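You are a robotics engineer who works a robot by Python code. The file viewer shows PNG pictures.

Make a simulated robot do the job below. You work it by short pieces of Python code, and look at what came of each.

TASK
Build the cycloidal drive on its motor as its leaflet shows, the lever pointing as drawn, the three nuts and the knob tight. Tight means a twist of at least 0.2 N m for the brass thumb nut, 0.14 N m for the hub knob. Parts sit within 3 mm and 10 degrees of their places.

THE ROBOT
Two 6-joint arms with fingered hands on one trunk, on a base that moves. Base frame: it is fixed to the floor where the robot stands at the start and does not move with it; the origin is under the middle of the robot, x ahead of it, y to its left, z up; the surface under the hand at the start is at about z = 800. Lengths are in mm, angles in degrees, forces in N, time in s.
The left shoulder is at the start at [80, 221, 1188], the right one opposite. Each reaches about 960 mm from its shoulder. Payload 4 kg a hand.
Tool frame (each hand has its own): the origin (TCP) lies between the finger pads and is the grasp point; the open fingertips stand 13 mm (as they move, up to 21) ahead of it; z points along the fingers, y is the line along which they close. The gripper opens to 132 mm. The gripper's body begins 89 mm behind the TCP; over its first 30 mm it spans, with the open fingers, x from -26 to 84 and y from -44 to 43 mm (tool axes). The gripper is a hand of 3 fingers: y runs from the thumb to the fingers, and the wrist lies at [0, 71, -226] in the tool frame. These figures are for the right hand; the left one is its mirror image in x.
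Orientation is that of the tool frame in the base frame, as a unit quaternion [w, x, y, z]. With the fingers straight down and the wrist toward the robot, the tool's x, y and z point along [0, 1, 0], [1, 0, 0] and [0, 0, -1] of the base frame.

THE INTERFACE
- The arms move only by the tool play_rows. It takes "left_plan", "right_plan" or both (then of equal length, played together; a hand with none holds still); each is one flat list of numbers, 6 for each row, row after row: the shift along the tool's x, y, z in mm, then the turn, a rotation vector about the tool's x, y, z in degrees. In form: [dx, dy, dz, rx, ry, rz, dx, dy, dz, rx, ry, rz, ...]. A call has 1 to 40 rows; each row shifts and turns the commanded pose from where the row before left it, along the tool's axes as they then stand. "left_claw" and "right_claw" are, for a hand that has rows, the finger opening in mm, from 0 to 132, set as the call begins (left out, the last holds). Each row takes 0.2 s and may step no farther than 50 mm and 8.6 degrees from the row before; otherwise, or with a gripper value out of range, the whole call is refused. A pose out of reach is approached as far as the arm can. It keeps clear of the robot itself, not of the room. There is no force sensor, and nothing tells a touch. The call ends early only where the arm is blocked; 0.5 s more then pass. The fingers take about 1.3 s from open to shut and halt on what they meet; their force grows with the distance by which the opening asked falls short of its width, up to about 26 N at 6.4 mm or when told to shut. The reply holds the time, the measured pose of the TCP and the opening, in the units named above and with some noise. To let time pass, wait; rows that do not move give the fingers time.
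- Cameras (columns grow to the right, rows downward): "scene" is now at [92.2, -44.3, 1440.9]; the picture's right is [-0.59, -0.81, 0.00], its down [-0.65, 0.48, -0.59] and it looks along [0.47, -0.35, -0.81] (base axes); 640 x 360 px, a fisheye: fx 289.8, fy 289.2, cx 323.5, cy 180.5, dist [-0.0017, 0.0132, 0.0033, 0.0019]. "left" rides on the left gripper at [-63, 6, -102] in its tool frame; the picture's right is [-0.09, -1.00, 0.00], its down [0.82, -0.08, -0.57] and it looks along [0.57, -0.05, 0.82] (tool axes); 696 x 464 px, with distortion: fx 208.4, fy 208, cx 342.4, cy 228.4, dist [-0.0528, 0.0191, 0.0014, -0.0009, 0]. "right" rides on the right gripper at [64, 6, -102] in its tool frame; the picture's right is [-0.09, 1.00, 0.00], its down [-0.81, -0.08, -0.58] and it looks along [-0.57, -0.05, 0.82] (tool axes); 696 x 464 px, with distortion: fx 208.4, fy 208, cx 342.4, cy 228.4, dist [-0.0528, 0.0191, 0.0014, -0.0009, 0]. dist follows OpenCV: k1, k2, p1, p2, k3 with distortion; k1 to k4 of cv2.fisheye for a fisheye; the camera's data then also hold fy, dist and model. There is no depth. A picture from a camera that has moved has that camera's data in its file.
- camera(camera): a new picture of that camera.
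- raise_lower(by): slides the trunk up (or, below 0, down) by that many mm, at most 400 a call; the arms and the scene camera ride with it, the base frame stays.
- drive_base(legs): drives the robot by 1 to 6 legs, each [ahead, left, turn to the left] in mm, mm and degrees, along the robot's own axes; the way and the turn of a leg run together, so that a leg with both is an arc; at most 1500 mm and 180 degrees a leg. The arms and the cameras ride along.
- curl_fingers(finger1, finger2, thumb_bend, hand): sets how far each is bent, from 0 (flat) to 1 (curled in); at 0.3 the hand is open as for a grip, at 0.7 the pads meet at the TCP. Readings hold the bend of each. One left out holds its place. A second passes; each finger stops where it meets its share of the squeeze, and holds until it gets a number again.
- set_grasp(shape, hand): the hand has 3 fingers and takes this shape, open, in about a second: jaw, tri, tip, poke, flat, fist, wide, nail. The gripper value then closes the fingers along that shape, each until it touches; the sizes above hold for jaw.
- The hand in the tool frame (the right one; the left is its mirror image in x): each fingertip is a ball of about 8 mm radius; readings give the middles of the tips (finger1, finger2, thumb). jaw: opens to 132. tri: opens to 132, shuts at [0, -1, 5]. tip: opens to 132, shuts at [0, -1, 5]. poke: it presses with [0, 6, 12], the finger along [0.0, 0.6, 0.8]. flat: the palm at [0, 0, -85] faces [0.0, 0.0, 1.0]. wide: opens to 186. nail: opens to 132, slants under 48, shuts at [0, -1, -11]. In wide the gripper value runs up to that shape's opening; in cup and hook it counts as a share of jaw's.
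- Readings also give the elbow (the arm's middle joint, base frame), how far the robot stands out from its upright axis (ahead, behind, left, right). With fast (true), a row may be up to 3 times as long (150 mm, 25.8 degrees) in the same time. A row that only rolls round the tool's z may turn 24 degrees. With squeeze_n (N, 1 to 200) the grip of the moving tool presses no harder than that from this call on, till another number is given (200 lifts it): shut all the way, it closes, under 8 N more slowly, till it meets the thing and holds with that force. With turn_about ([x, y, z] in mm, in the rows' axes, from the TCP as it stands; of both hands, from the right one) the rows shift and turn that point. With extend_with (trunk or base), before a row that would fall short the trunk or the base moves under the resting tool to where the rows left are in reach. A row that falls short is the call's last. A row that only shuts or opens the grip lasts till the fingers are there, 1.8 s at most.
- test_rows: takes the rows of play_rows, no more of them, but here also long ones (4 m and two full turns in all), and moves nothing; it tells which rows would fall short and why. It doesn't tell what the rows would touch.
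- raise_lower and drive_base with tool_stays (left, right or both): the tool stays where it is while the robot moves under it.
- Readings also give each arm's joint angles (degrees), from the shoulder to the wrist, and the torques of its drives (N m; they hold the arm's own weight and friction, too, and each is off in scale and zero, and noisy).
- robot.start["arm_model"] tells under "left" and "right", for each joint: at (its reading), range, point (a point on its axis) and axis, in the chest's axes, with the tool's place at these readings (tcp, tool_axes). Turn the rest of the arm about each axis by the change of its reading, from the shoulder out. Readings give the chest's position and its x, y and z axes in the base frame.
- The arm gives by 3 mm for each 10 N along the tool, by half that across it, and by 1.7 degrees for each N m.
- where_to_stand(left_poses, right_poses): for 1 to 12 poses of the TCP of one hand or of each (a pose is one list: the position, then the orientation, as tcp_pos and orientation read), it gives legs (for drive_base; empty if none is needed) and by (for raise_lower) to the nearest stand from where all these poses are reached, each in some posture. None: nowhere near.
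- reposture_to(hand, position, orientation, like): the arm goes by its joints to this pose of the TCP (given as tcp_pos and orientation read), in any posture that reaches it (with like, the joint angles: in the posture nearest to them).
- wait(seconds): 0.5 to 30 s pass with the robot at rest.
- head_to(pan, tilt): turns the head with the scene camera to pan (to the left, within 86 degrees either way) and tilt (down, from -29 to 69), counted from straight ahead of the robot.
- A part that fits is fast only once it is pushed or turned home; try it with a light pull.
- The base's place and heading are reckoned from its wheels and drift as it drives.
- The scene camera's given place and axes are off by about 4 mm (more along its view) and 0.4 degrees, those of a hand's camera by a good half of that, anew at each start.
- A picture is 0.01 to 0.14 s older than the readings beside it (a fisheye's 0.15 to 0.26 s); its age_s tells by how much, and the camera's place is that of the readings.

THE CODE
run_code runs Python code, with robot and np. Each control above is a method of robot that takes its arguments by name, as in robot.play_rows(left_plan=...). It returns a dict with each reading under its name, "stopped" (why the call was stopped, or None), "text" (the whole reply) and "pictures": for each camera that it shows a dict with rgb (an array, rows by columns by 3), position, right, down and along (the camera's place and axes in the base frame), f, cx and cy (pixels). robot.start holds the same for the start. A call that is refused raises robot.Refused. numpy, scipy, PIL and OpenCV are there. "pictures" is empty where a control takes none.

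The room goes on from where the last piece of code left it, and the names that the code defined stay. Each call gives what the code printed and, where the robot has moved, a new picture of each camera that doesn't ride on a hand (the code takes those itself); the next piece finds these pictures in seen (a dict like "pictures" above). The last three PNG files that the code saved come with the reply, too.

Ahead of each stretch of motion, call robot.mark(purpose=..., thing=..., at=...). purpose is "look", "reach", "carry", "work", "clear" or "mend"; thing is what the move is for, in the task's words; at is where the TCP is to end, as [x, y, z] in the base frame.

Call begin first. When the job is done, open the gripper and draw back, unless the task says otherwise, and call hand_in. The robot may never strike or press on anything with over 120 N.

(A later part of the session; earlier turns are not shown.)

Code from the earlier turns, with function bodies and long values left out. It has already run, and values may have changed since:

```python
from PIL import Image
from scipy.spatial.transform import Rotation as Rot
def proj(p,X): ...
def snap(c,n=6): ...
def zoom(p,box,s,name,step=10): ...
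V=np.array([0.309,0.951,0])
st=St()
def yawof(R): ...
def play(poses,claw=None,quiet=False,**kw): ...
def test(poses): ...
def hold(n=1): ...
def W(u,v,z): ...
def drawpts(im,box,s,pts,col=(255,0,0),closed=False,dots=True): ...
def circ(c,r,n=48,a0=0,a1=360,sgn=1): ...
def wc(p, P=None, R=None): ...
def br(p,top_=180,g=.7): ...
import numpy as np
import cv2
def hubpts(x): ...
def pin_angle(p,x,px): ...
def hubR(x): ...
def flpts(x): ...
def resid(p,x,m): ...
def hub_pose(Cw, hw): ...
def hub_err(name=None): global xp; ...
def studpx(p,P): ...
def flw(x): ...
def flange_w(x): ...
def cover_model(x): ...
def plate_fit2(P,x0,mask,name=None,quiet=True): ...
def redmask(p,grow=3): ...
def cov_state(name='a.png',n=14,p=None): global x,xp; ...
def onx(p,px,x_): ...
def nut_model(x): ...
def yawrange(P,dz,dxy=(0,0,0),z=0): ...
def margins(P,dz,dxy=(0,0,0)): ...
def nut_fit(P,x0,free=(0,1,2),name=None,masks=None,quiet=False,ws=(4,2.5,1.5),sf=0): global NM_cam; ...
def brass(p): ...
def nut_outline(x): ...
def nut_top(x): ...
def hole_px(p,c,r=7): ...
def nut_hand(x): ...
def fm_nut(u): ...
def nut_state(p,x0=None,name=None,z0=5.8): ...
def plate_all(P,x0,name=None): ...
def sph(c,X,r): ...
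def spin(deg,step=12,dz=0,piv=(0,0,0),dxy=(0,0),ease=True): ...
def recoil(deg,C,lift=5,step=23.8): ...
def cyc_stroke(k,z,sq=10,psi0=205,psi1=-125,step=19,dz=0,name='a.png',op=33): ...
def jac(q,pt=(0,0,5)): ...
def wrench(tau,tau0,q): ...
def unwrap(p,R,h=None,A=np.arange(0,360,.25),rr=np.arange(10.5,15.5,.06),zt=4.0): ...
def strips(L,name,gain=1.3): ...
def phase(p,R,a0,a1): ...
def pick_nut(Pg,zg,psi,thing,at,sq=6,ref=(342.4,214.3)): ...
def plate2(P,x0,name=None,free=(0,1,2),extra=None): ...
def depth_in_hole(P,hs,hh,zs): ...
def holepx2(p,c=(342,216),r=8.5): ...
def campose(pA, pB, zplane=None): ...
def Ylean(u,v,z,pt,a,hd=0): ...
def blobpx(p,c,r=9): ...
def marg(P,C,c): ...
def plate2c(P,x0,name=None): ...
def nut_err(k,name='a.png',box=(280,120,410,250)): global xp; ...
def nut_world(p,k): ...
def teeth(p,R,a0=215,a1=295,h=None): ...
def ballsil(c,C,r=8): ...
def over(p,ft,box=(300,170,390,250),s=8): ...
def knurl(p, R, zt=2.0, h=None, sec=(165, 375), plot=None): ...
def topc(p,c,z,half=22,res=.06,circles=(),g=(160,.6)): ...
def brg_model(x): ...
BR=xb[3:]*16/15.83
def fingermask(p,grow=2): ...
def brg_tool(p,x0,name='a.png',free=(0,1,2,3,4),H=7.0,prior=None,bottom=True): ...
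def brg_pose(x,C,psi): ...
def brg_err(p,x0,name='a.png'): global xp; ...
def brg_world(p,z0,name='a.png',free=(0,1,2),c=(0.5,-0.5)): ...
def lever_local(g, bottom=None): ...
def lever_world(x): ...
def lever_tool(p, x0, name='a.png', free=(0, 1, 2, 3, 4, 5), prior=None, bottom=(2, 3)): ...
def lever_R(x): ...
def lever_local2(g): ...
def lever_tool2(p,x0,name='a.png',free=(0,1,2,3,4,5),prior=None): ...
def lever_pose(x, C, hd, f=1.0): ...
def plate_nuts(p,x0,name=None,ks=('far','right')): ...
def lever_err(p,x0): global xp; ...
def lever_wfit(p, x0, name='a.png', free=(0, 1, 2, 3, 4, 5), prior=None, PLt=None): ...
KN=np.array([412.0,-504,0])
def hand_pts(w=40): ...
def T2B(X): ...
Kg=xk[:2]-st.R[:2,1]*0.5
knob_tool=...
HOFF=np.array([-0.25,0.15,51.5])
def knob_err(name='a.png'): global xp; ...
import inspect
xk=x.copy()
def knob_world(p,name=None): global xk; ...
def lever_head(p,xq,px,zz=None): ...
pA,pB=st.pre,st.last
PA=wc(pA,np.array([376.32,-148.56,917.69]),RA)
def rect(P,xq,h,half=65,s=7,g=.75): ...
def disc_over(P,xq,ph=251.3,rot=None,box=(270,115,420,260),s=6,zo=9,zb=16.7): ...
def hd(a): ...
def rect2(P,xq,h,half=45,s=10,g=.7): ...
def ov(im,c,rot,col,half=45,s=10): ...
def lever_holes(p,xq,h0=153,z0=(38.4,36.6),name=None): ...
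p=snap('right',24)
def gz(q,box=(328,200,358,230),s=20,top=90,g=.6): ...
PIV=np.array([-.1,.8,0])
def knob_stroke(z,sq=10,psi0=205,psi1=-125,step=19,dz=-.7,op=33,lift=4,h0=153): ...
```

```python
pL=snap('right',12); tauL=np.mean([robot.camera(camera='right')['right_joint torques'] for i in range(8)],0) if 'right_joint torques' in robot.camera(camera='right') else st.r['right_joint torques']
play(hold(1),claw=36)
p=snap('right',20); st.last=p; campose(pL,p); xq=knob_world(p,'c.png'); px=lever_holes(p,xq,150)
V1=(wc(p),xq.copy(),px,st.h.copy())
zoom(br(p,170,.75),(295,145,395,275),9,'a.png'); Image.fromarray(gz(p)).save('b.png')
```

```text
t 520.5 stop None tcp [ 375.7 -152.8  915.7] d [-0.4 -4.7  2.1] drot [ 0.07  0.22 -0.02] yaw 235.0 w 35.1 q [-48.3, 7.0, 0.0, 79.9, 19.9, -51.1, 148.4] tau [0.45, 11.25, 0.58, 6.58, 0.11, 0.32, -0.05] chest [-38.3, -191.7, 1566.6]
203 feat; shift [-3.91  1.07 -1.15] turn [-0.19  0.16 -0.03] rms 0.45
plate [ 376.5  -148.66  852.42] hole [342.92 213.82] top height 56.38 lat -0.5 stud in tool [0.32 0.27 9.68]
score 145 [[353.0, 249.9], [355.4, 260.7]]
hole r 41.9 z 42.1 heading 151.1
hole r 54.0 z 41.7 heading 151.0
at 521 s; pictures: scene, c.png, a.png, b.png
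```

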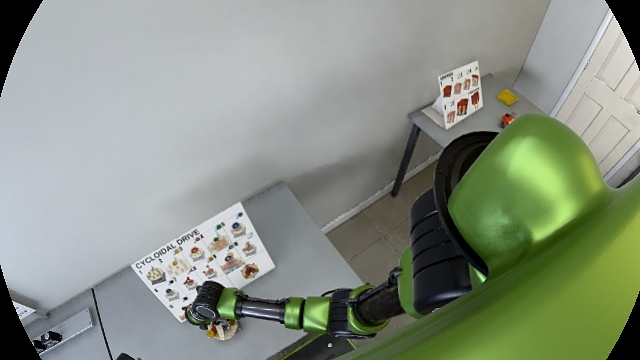

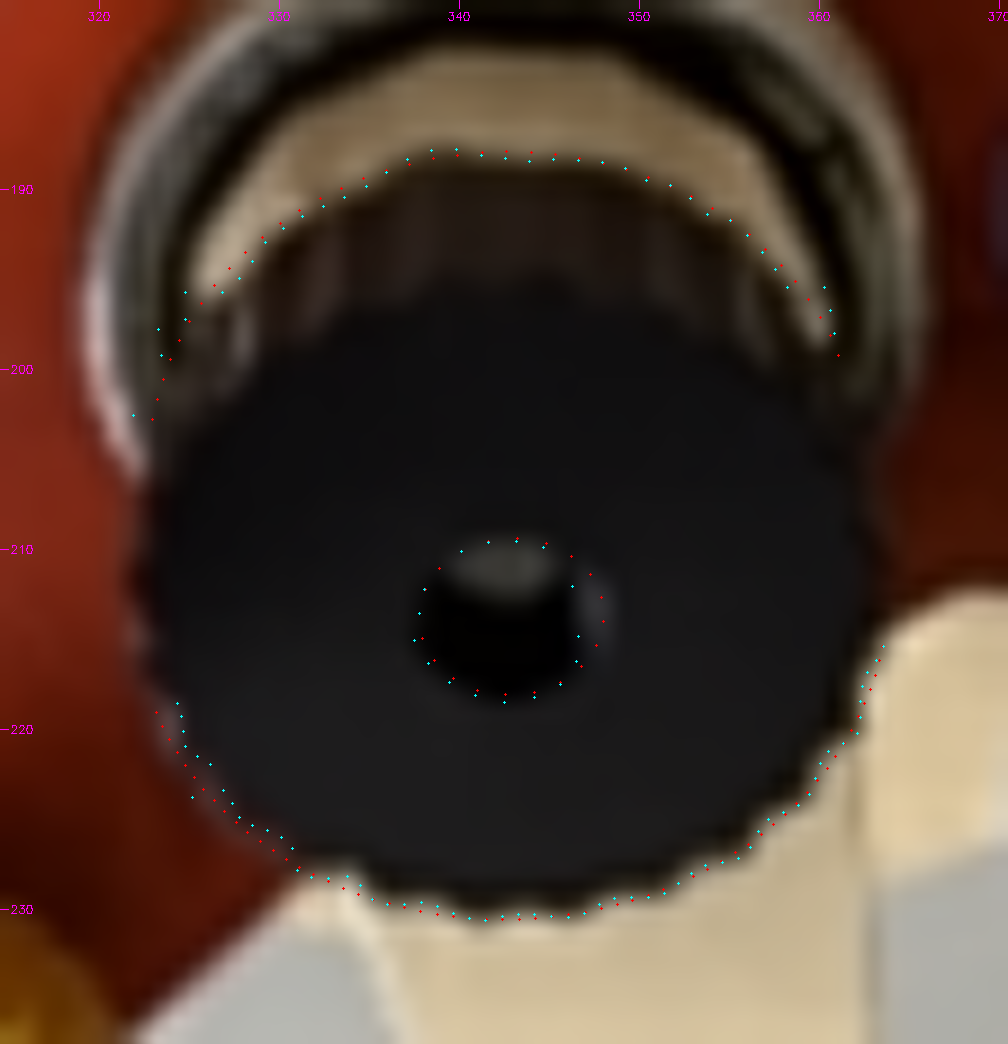

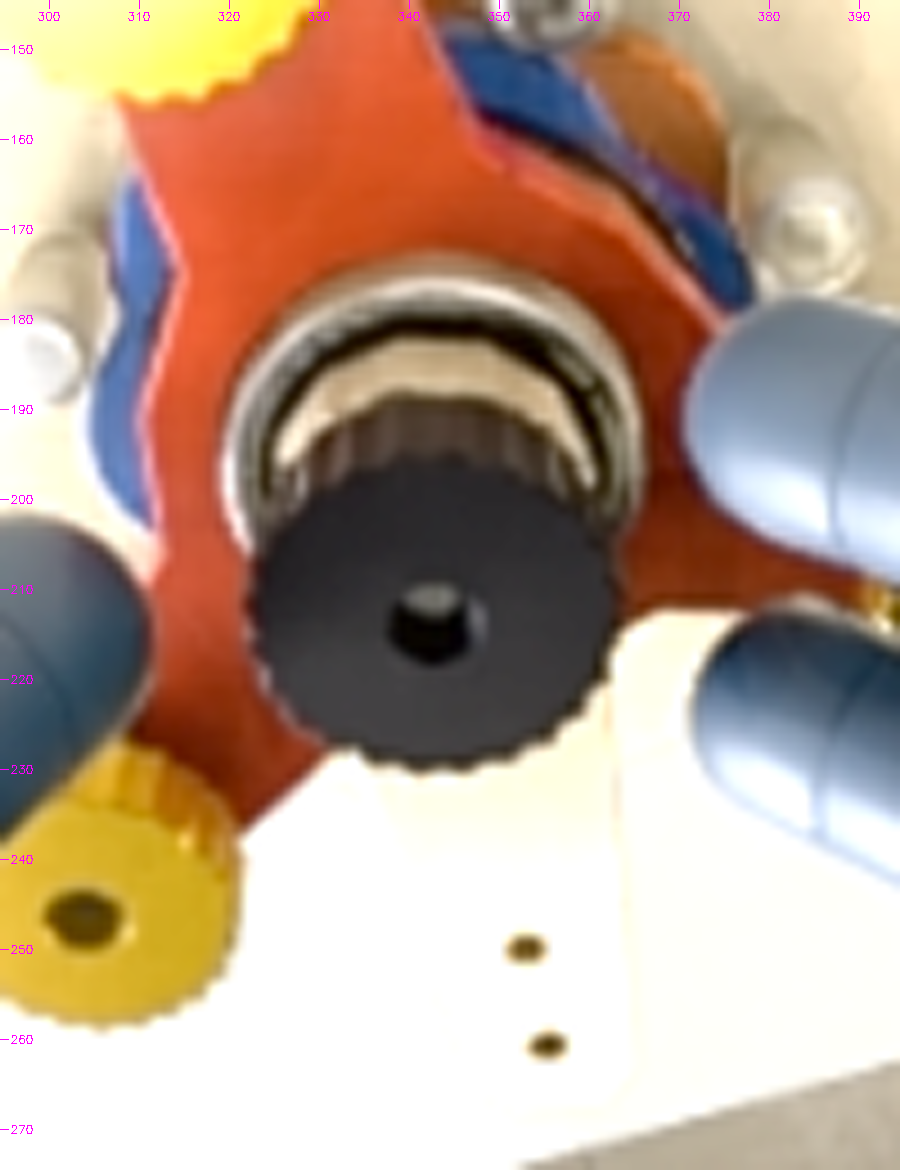

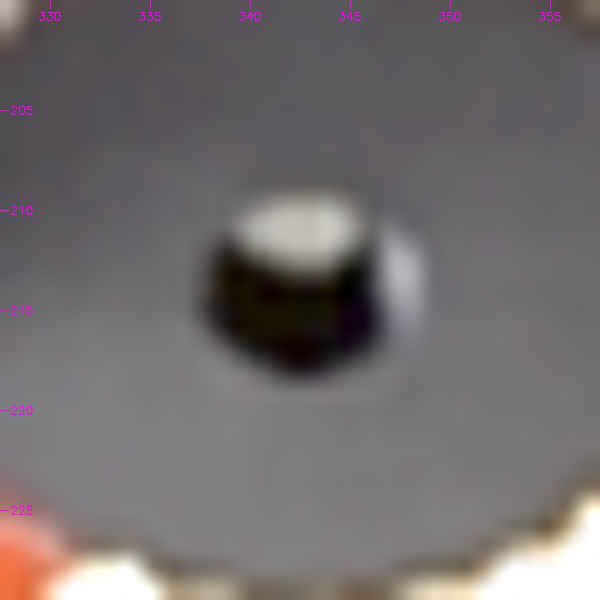

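```python
P=wc(p); print('free',knob_tool(p,xk,None).round(2)); 
for nm,q_ in (('pA',pA),('pre',st.pre)): print(nm,knob_tool(q_,xk,None).round(2))
xn_=plate_nuts(p,xq,None,ks=('far','left')); print(xn_.round(2))
box=(312,168,376,236); s=16; im=zoom(br(p,150,.65),box,s,None,step=5)
C0=xq[:3]+HOFF*[1,1,0]
for r_,z_,col in ((15,34.8,(0,255,0)),(11.93,34.8,(255,0,0)),(11.93,41.8,(255,255,0)),(12.76,46.8,(0,255,255)),(12.76,56.3,(255,0,255)),(2.5,51.5,(255,128,0))):
    drawpts(im,box,s,proj(P,circ(C0+[0,0,z_],r_,90)[0]),col)
Image.fromarray(im).save('a.png'); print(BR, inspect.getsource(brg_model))
```

```text
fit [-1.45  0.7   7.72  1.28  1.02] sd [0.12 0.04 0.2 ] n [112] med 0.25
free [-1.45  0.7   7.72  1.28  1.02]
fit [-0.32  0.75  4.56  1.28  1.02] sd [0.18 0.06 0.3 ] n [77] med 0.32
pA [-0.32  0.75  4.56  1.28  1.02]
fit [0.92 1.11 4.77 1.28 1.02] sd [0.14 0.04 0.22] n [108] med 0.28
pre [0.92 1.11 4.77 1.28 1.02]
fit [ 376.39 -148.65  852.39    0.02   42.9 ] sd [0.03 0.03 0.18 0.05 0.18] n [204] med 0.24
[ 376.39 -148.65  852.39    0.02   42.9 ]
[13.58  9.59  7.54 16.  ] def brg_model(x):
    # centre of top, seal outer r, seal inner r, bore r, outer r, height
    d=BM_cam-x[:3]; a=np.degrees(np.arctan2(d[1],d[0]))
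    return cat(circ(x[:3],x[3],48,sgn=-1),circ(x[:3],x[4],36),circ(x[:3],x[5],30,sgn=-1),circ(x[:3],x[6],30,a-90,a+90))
at 521 s; pictures: a.png
```

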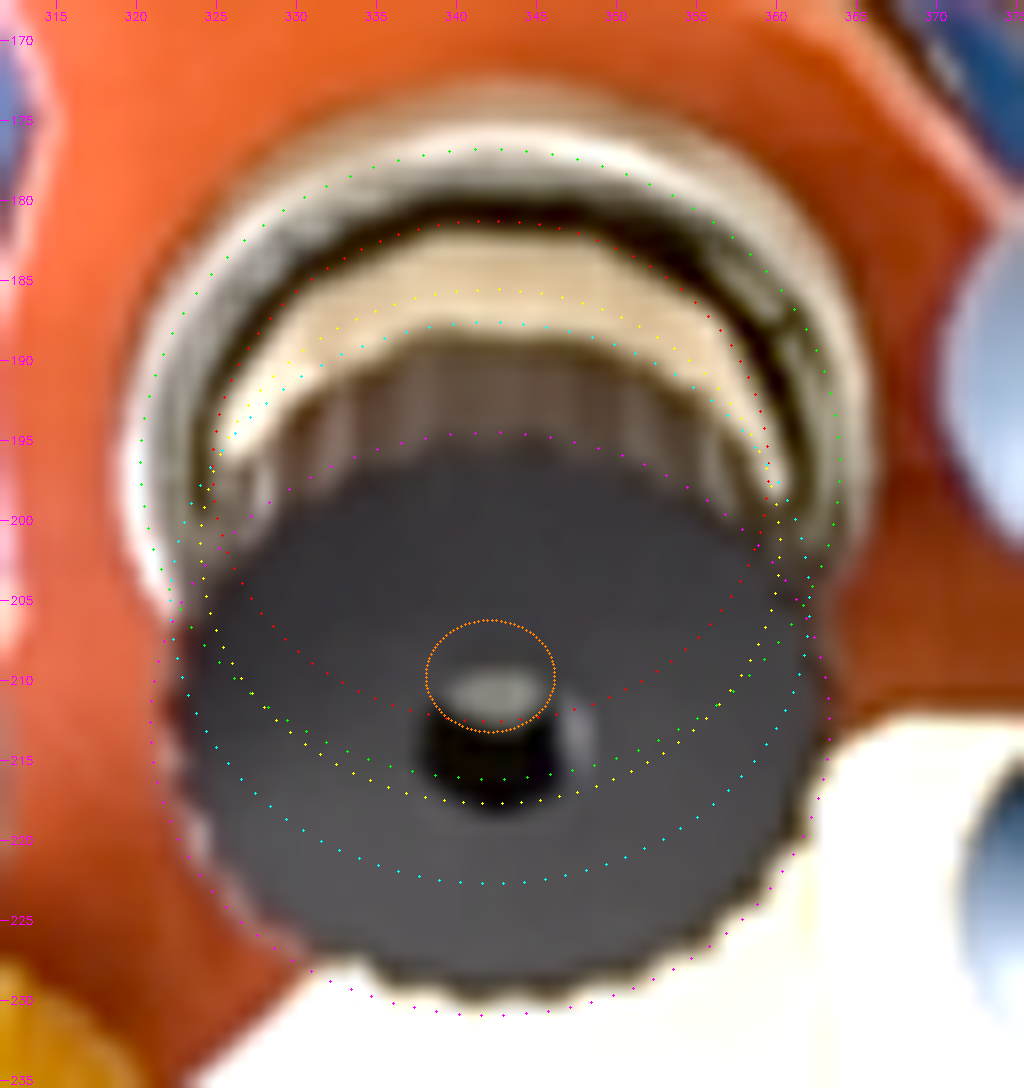

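```python
print(KN,Kg)
ims=[]
for nm in ['P89','P88','P87','P86','P85','P84','P83','P44','P48','P49','P39']:
    Pq=globals().get(nm)
    if Pq is None or 'rgb' not in Pq: continue
    X=np.r_[Kg[:2],806.]; u=np.ravel(proj(Pq,X)); d=np.linalg.norm(X-Pq['position']); print(nm,u.round(),round(d),'elev',round(np.degrees(np.arcsin((Pq['position'][2]-806)/d))))
    if 30<u[0]<666 and 30<u[1]<434:
        im=zoom(br(Pq,170,.7),(int(u[0])-28,int(u[1])-28,int(u[0])+28,int(u[1])+28),8,None,step=0); cv2.putText(im,nm,(5,20),0,.7,(255,0,0),2); ims.append(im)
while len(ims)%4: ims.append(0*ims[0])
Image.fromarray(np.vstack([np.hstack(ims[i:i+4]) for i in range(0,len(ims),4)])).save('a.png')
Image.fromarray(np.hstack([zoom(pA,(105,140,235,230),7,None),zoom(pA,(130,0,260,90),7,None)])).save('b.png')
```

```text
[ 412. -504.    0.] [ 417.53 -504.22]
P89 [338. 203.] 153 elev 62
P88 [132. 295.] 455 elev 28
P87 [701.  89.] 245 elev 35
P86 [513.  93.] 345 elev 55
P85 [700. 161.] 421 elev 30
P84 [700. 161.] 421 elev 30
P83 [728. 146.] 389 elev 30
P44 [347. 108.] 135 elev 85
P48 [ 17. 165.] 420 elev 29
P49 [-11. 165.] 412 elev 27
P39 [465. 174.] 169 elev 54
at 521 s; pictures: a.png, b.png
```

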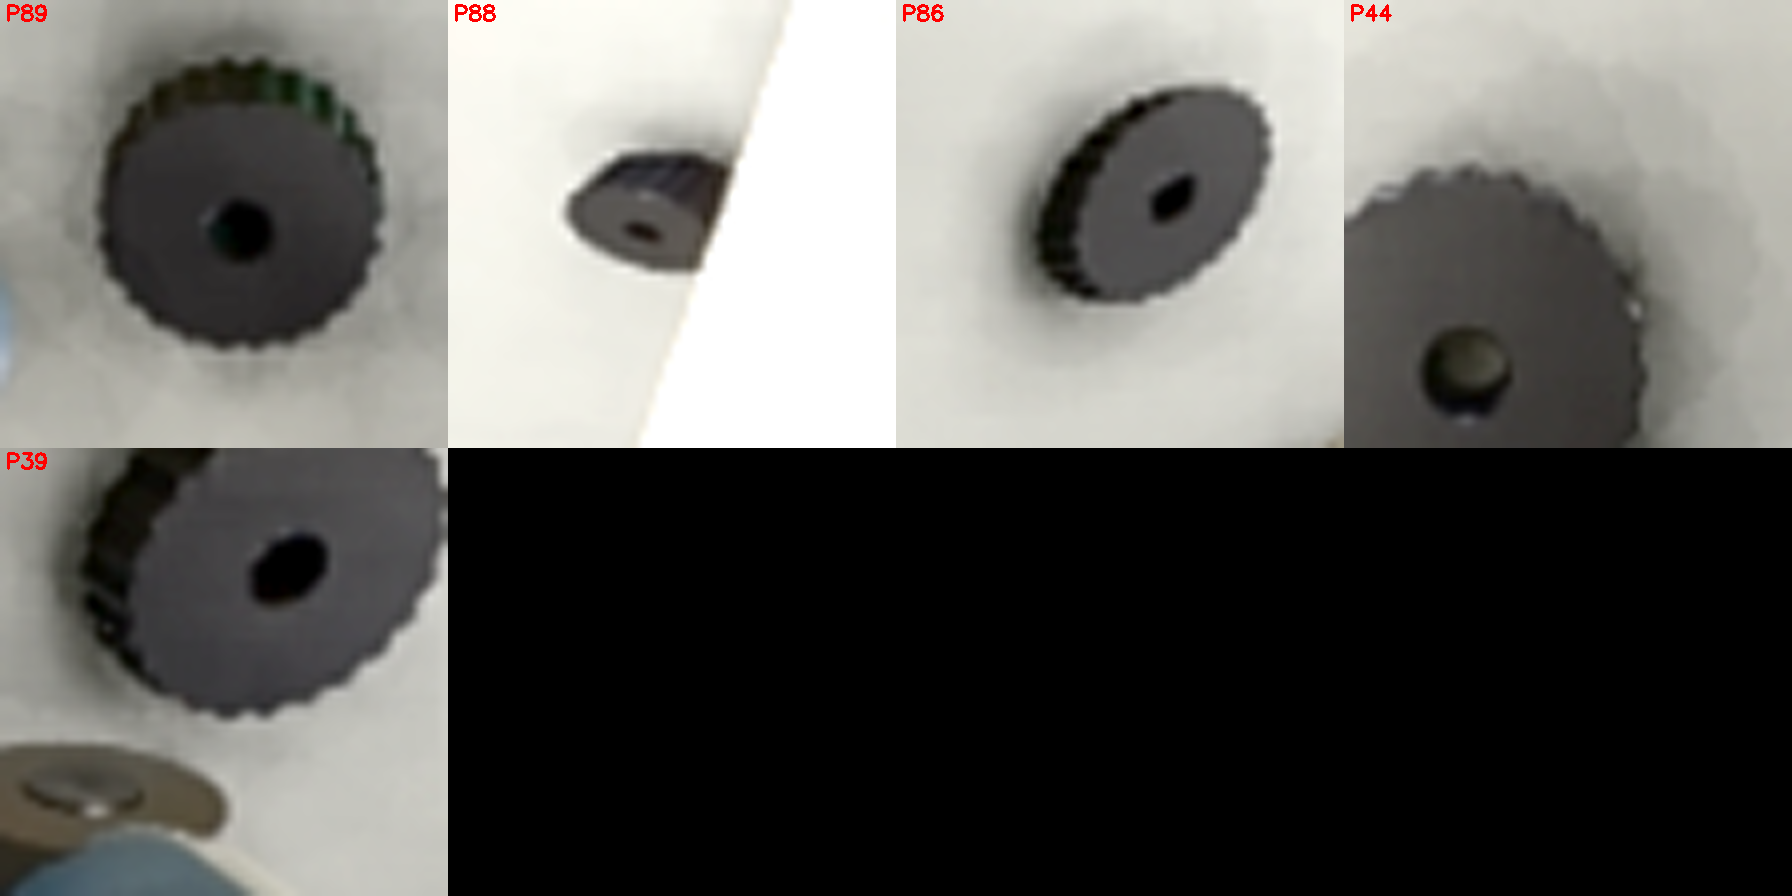

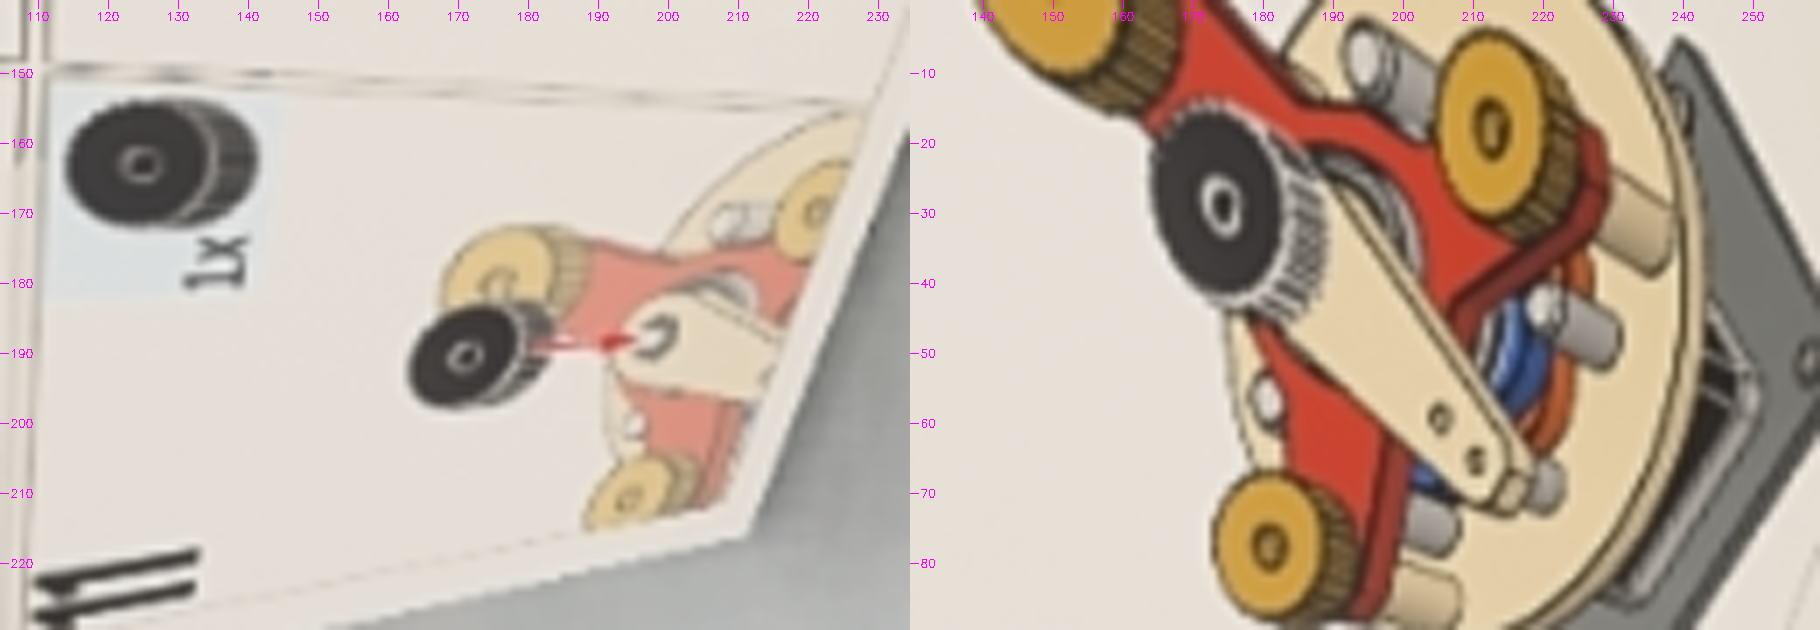

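```python
Lb0=W(498,0,800.5); ez=W(652,0,1059)-Lb0; ez/=np.linalg.norm(ez)
def leaf(P,v0,v1,h0,h1,s=8):
    vv,hh=np.meshgrid(np.arange(v0,v1,-1/s),np.arange(h1,h0,-1/s)); X=Lb0+vv[...,None]*V+hh[...,None]*ez; u=proj(P,X.reshape(-1,3)).reshape(*vv.shape,2).astype(np.float32)
    return cv2.remap(P['rgb'],u[...,0],u[...,1],cv2.INTER_CUBIC)
Image.fromarray(cv2.resize(p['rgb'],None,fx=2,fy=2,interpolation=cv2.INTER_CUBIC)).save('a.png')
cand=[]
for nm,Pq in list(globals().items()):
    if isinstance(Pq,dict) and 'rgb' in Pq and 'position' in Pq and Pq['rgb'].shape[0]==464 and nm.startswith('P'):
        X=Lb0-150*V+45*ez; u=np.ravel(proj(Pq,X)); d=X-np.array(Pq['position'])
        if 40<u[0]<656 and 40<u[1]<424 and d@np.array(Pq['along'])>0: cand.append((round(np.linalg.norm(d)),nm,u.round().tolist()))
print(sorted(cand))
Image.fromarray(leaf(PA,40,-200,-5,130,6)).save('b.png')
```

```text
[(216, 'P83', [584.0, 46.0]), (230, 'P38', [129.0, 143.0]), (233, 'P30', [132.0, 151.0]), (235, 'P36', [139.0, 139.0]), (236, 'P29', [140.0, 149.0]), (238, 'P60', [147.0, 181.0]), (240, 'P28', [147.0, 150.0]), (240, 'P61', [147.0, 180.0]), (242, 'P84', [556.0, 105.0]), (242, 'P85', [556.0, 105.0]), (245, 'P27', [152.0, 146.0]), (245, 'P59', [155.0, 178.0]), (256, 'P50', [185.0, 235.0]), (258, 'P49', [186.0, 235.0]), (264, 'P21', [255.0, 295.0]), (265, 'P19', [256.0, 293.0]), (267, 'P48', [196.0, 227.0]), (270, 'P18', [257.0, 288.0]), (272, 'P22', [258.0, 269.0]), (286, 'P58', [184.0, 165.0]), (286, 'P89', [426.0, 360.0]), (300, 'P88', [248.0, 289.0]), (313, 'P39', [536.0, 341.0]), (313, 'Pq', [536.0, 341.0]), (314, 'Pk', [536.0, 343.0]), (320, 'P76', [282.0, 314.0]), (334, 'P7', [341.0, 403.0]), (343, 'P6', [340.0, 378.0]), (360, 'P5', [341.0, 346.0]), (377, 'P33', [546.0, 396.0]), (377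, 'P68', [485.0, 375.0]), (379, 'P32', [541.0, 388.0]), (385, 'P31', [530.0, 372.0]), (418, 'P77', [614.0, 358.0]), (423, 'P23', [336.0, 403.0]), (448, 'P4', [314.0, 337.0]), (449, 'P86', [581.0, 213.0]), (559, 'P0', [441.0, 91.0])]
at 521 s; pictures: a.png, b.png
```

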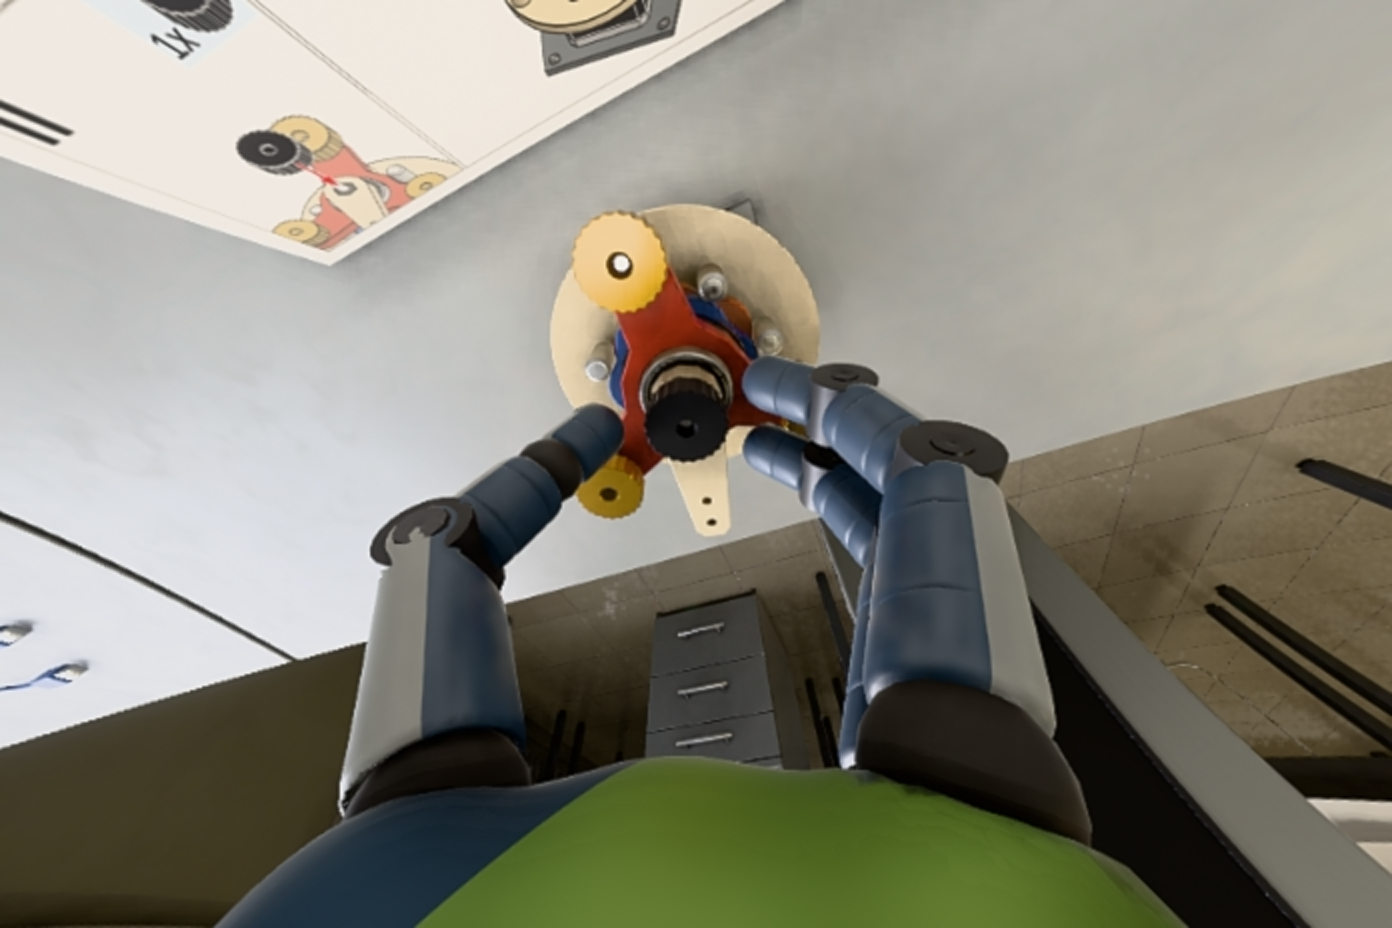

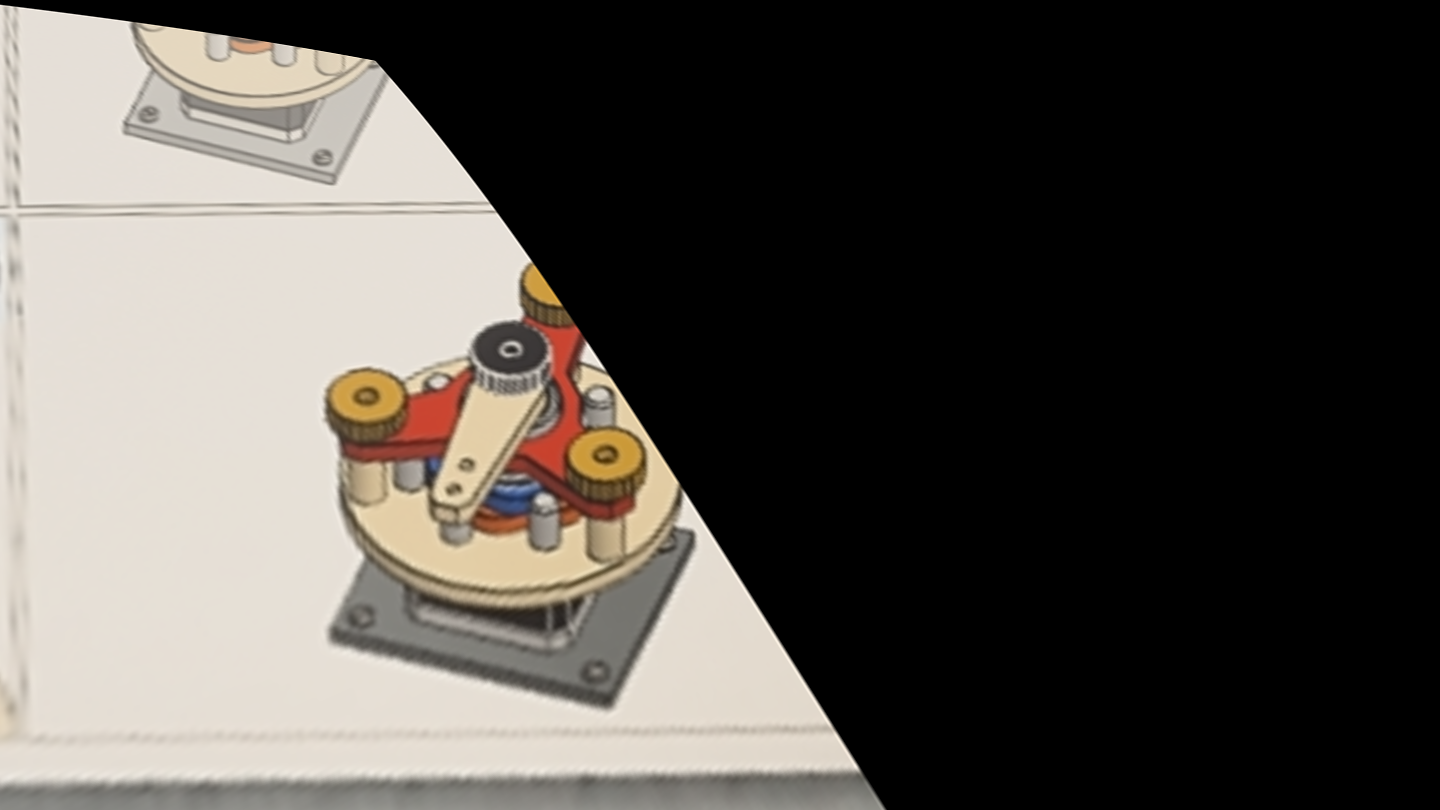

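```python
cand=[]
for nm,Pq in list(globals().items()):
    if isinstance(Pq,dict) and 'rgb' in Pq and 'position' in Pq and Pq['rgb'].shape[0]==464 and nm.startswith('P'):
        X=Lb0-45*V+60*ez; u=proj(Pq,np.array([X,X+V,X+ez])); d=X-np.array(Pq['position'])
        if 60<u[0,0]<636 and 50<u[0,1]<414 and d@np.array(Pq['along'])>0: cand.append((round(np.linalg.svd(u[1:]-u[0])[1][1],2),nm,u[0].round().tolist()))
cand=sorted(cand)[::-1]; print(cand[:12])
ims=[]
for c_ in cand[:6]:
    im=leaf(globals()[c_[1]],5,-95,5,105,6); cv2.putText(im,c_[1],(5,20),0,.7,(255,0,0),2); ims.append(im)
Image.fromarray(np.vstack([np.hstack(ims[:3]),np.hstack(ims[3:])])).save('a.png')
```

```text
[(np.float64(1.18), 'P78', [259.0, 103.0]), (np.float64(1.18), 'P67', [210.0, 179.0]), (np.float64(1.12), 'P66', [217.0, 173.0]), (np.float64(1.07), 'P38', [226.0, 248.0]), (np.float64(1.05), 'P30', [227.0, 253.0]), (np.float64(1.04), 'P36', [231.0, 241.0]), (np.float64(1.04), 'P29', [229.0, 250.0]), (np.float64(1.01), 'P28', [233.0, 248.0]), (np.float64(1.0), 'P60', [248.0, 260.0]), (np.float64(0.99), 'P61', [248.0, 258.0]), (np.float64(0.98), 'P27', [236.0, 242.0]), (np.float64(0.96), 'P59', [252.0, 254.0])]
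at 521 s; pictures: a.png
```

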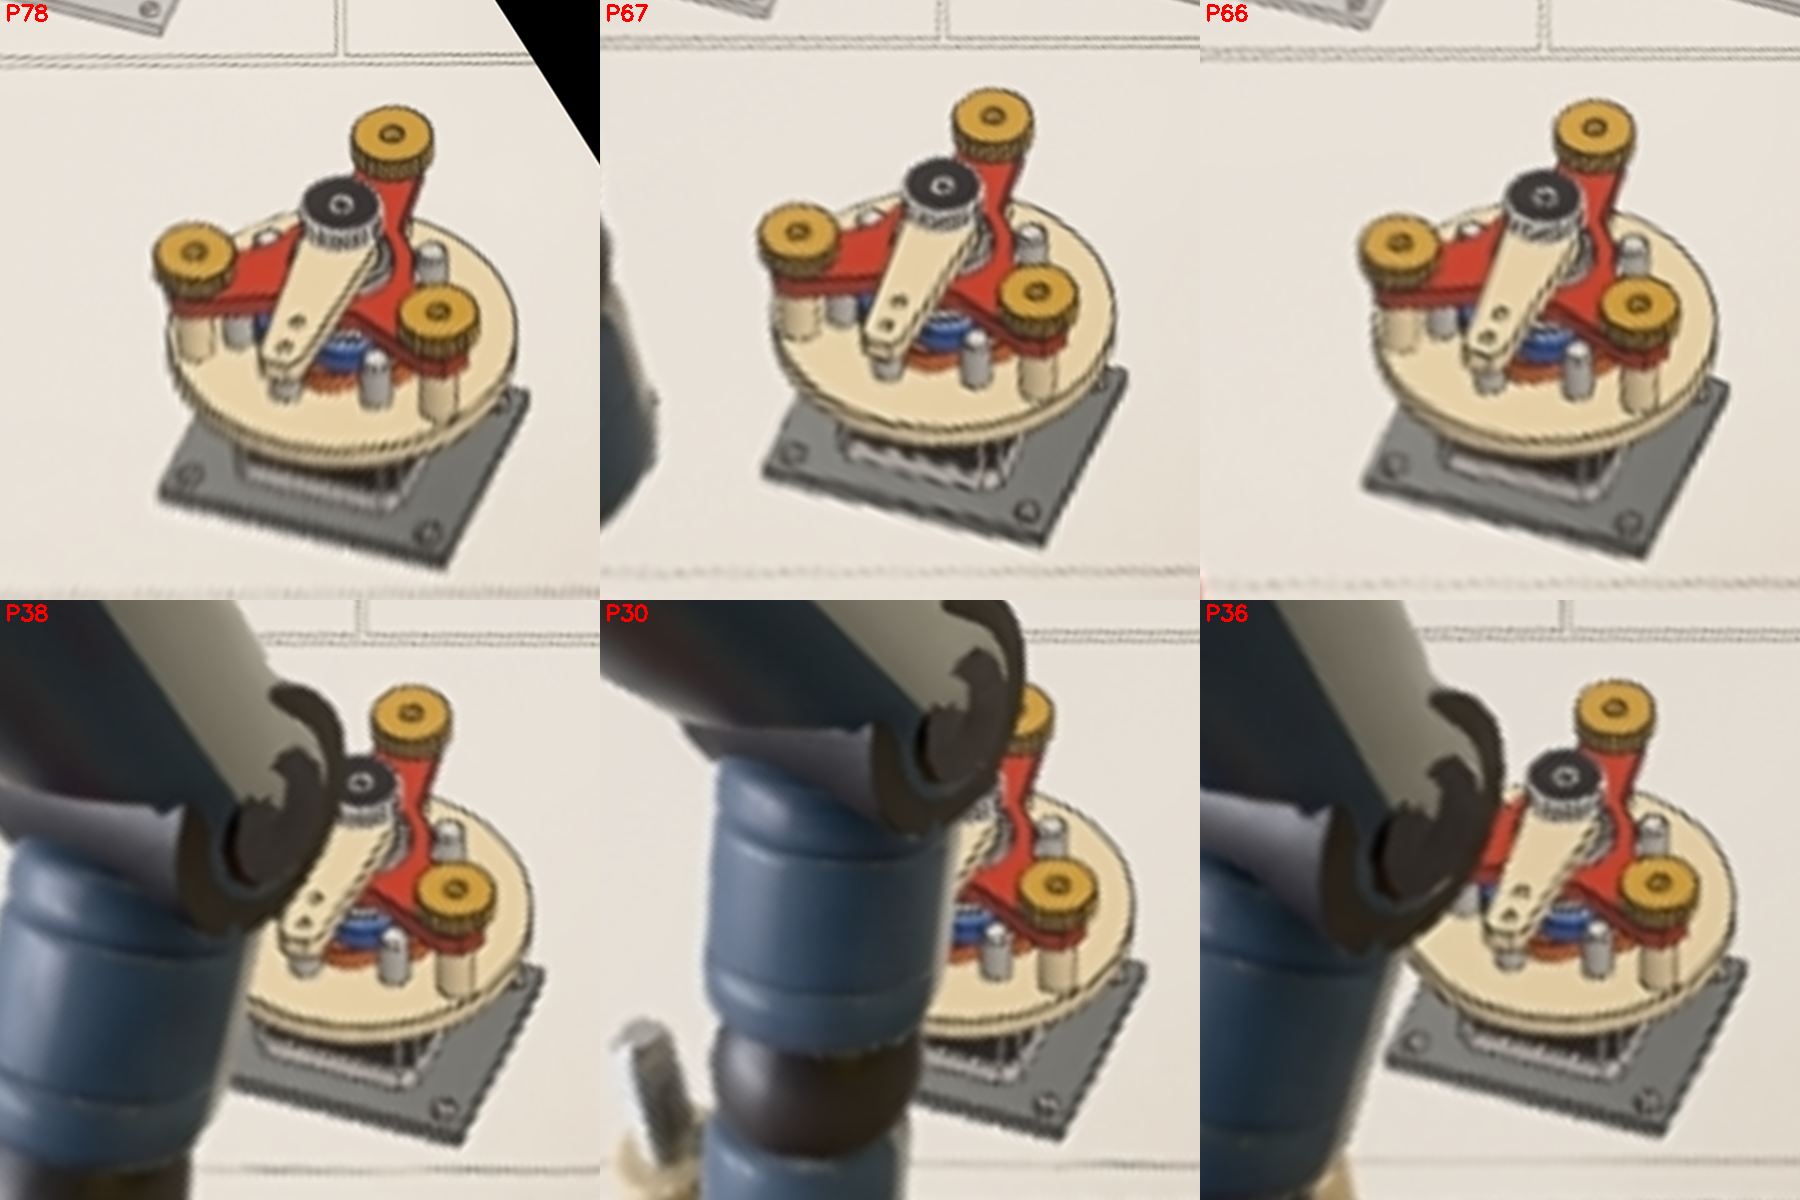

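```python
R1=Rot.from_rotvec([0,0,np.radians(36)]).as_matrix()@st.R
tgt=np.r_[375.7,-148.6,910.8]-R1@PIV
ps=spin(36,8.4,dz=tgt[2]-st.p[2],dxy=(tgt-st.p)[:2]); t=test(ps); print(t[:100])
robot.mark(purpose='reach',thing='hub knob',at=[float(v) for v in tgt])
if 'every row' in t:
    play(ps,claw=33)
    p=snap('right',20); st.pre=p; xq=knob_world(p,'c.png'); px=lever_holes(p,xq,151); V2=(wc(p),xq.copy(),px,st.h.copy())
    print('free',knob_tool(p,xk,None).round(2)); print('teeth',teeth(p,st.R,yawof(st.R)+270-35,yawof(st.R)+270+35,st.h))
    zoom(br(p,170,.75),(285,135,405,285),8,'a.png')
```

```text
every row is in reach
right fingertips at the last pose, as now bent (base frame): [[387.0, -179.0, 
t 522.2 stop None tcp [ 375.1 -151.7  912.1] d [-0.7 -3.9  1.3] drot [-0.34 -0.   -0.31] yaw 270.7 w 32.6 q [-44.5, 12.1, 0.0, 72.8, 37.7, -69.4, 107.5] tau [0.86, 13.24, 0.33, 6.01, 0.5, 0.05, -0.01] chest [-38.5, -191.5, 1566.6]
plate [ 375.87 -147.71  853.23] hole [342.79 217.43] top height 55.97 lat -0.8 stud in tool [-0.16 -0.24  6.07]
score 145 [[319.0, 250.3], [313.6, 260.6]]
hole r 41.9 z 41.6 heading 151.7
hole r 54.0 z 41.2 heading 151.6
fit [-2.02  0.52  4.58  1.28  1.02] sd [0.12 0.04 0.18] n [104] med 0.2
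free [-2.02  0.52  4.58  1.28  1.02]
teeth (np.float64(14.3), np.float64(0.328))
at 522 s; pictures: scene, c.png, a.png
```

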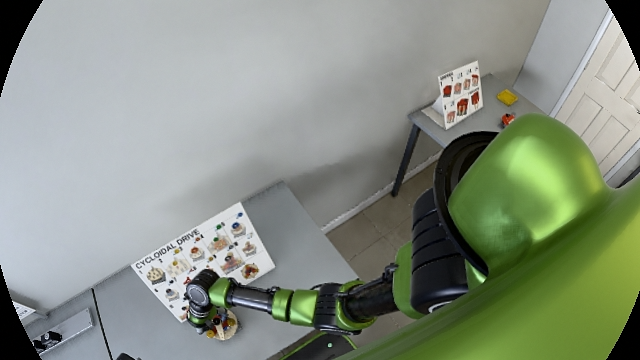

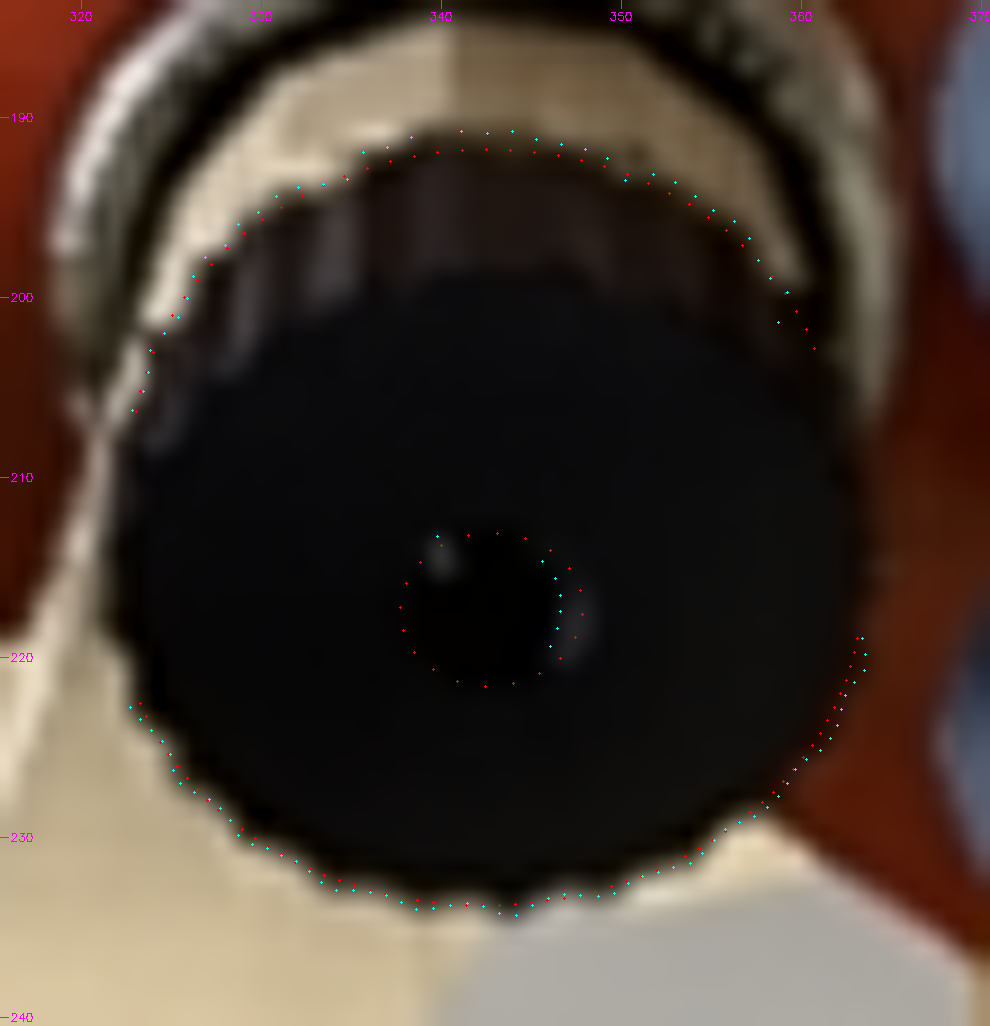

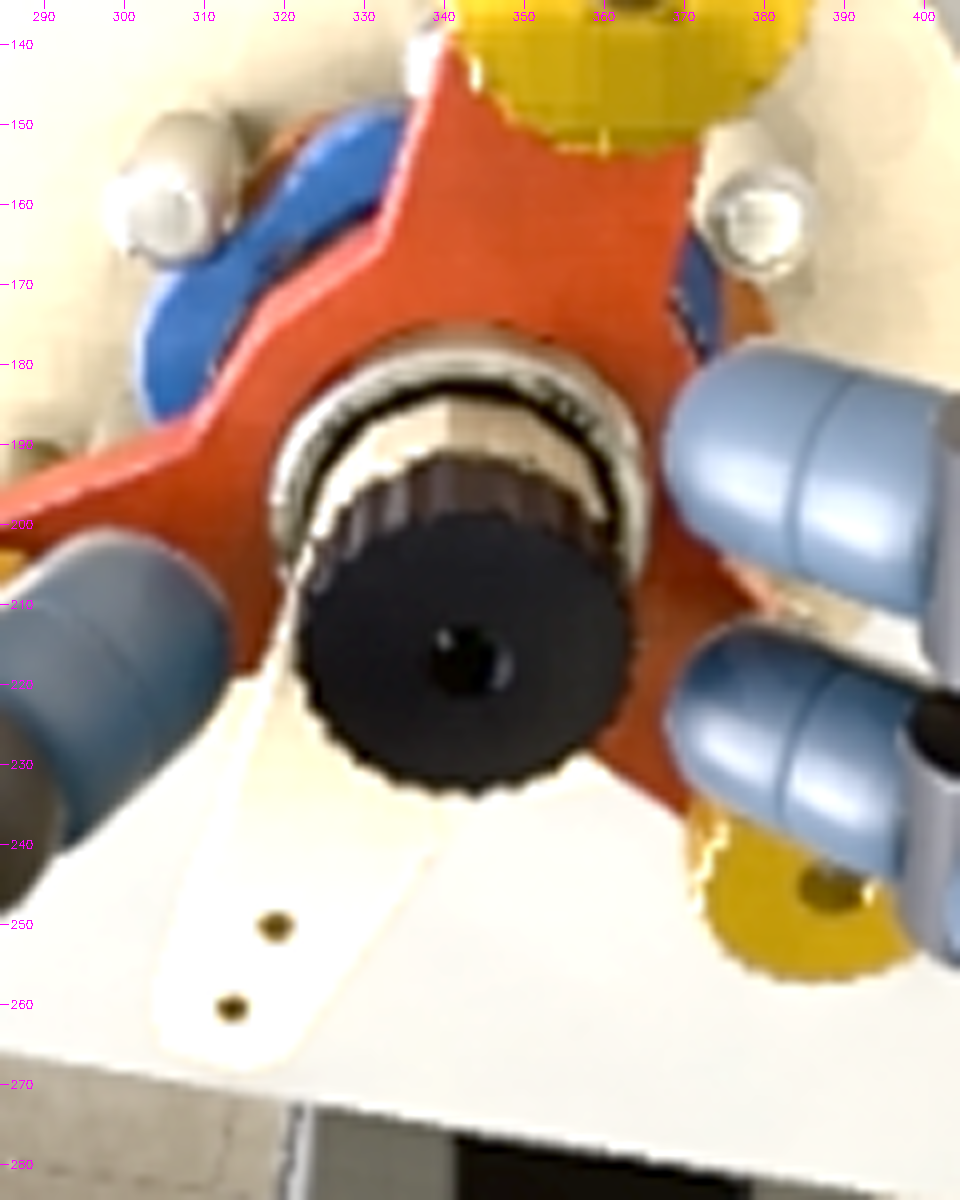

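```python
def taus(n=30):
    rs=[robot.camera(camera='right') for i in range(n)]
    return np.mean([r_['right_joint torques'] for r_ in rs],0) if 'right_joint torques' in rs[0] else np.array(st.r['right_joint torques'])
print([k for k in robot.camera(camera='right')][:30])
tau0=taus()
robot.mark(purpose='work',thing='hub knob',at=[float(v) for v in st.p])
play([(st.p+st.R@[0,-.3,0],st.R.copy())],claw=0,squeeze_n=18); print(st.r['right_fingertips'])
pG=snap('right',14); tauG=taus(); xq=knob_world(pG); lever_holes(pG,xq,151); print('teeth',teeth(pG,st.R,yawof(st.R)+270-35,yawof(st.R)+270+35,st.h)); print('wrench',wrench(tauG,tau0,st.q))
play(spin(-22,4,piv=PIV)); print(st.r['right_fingertips'])
pL=snap('right',14); tauL=taus(); xq=knob_world(pL); lever_holes(pL,xq,148); print('teeth',teeth(pL,st.R,yawof(st.R)+270-35,yawof(st.R)+270+35,st.h)); print('wrench',wrench(tauL,tau0,st.q))
Image.fromarray(np.hstack([zoom(br(q,170,.75),(295,135,405,275),7,None,step=10) for q in (pG,pL)])).save('a.png')
```

```text
['stopped', 'text', 'taken', 'pictures']
t 523.8 stop None tcp [ 374.2 -153.3  911. ] d [-1.6 -5.8  0.2] drot [-0.46  0.11 -0.2 ] yaw 270.8 w 18.8 q [-44.5, 12.3, 0.0, 72.5, 37.7, -69.4, 107.5] tau [0.71, 13.5, 0.47, 6.05, 0.44, 0.07, -0.01] chest [-38.7, -191.6, 1566.6]
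[[12.3, 16.2, 5.5], [-11.8, 14.7, 4.7], [-0.1, -16.2, 2.7]]
plate [ 375.71 -147.2   853.91] hole [343.76 218.59] top height 56.39 lat -1.6 stud in tool [-0.31 -0.45  5.39]
score 141 [[319.2, 251.4], [313.6, 261.8]]
hole r 41.9 z 41.7 heading 152.3
hole r 54.0 z 41.5 heading 152.0
teeth (np.float64(1.3), np.float64(0.227))
wrench [ 0.38  0.62 -0.01 -0.2   0.06  0.  ]
t 525.7 stop None tcp [ 375.8 -153.5  911.9] d [-0.3 -5.9  1.1] drot [-0.07  0.25  0.02] yaw 249.0 w 18.3 q [-46.4, 8.8, 0.0, 77.1, 29.5, -57.2, 130.0] tau [-0.58, 11.06, 0.29, 6.69, 0.63, -0.08, 0.29] chest [-38.2, -191.7, 1566.6]
[[12.1, 14.0, 4.5], [-11.7, 18.0, 5.0], [-0.4, -17.5, 3.2]]
plate [ 375.6  -147.97  852.97] hole [345.19 213.19] top height 50.83 lat -1.6 stud in tool [-0.6   0.47  6.33]
score 131 [[335.7, 254.7], [334.0, 265.0]]
hole r 41.9 z 42.7 heading 146.5
hole r 54.0 z 41.7 heading 146.4
teeth (np.float64(1.5), np.float64(0.274))
wrench [-9.67 -1.05  4.4  -0.06 -1.85 -0.79]
at 526 s; pictures: scene, a.png
```

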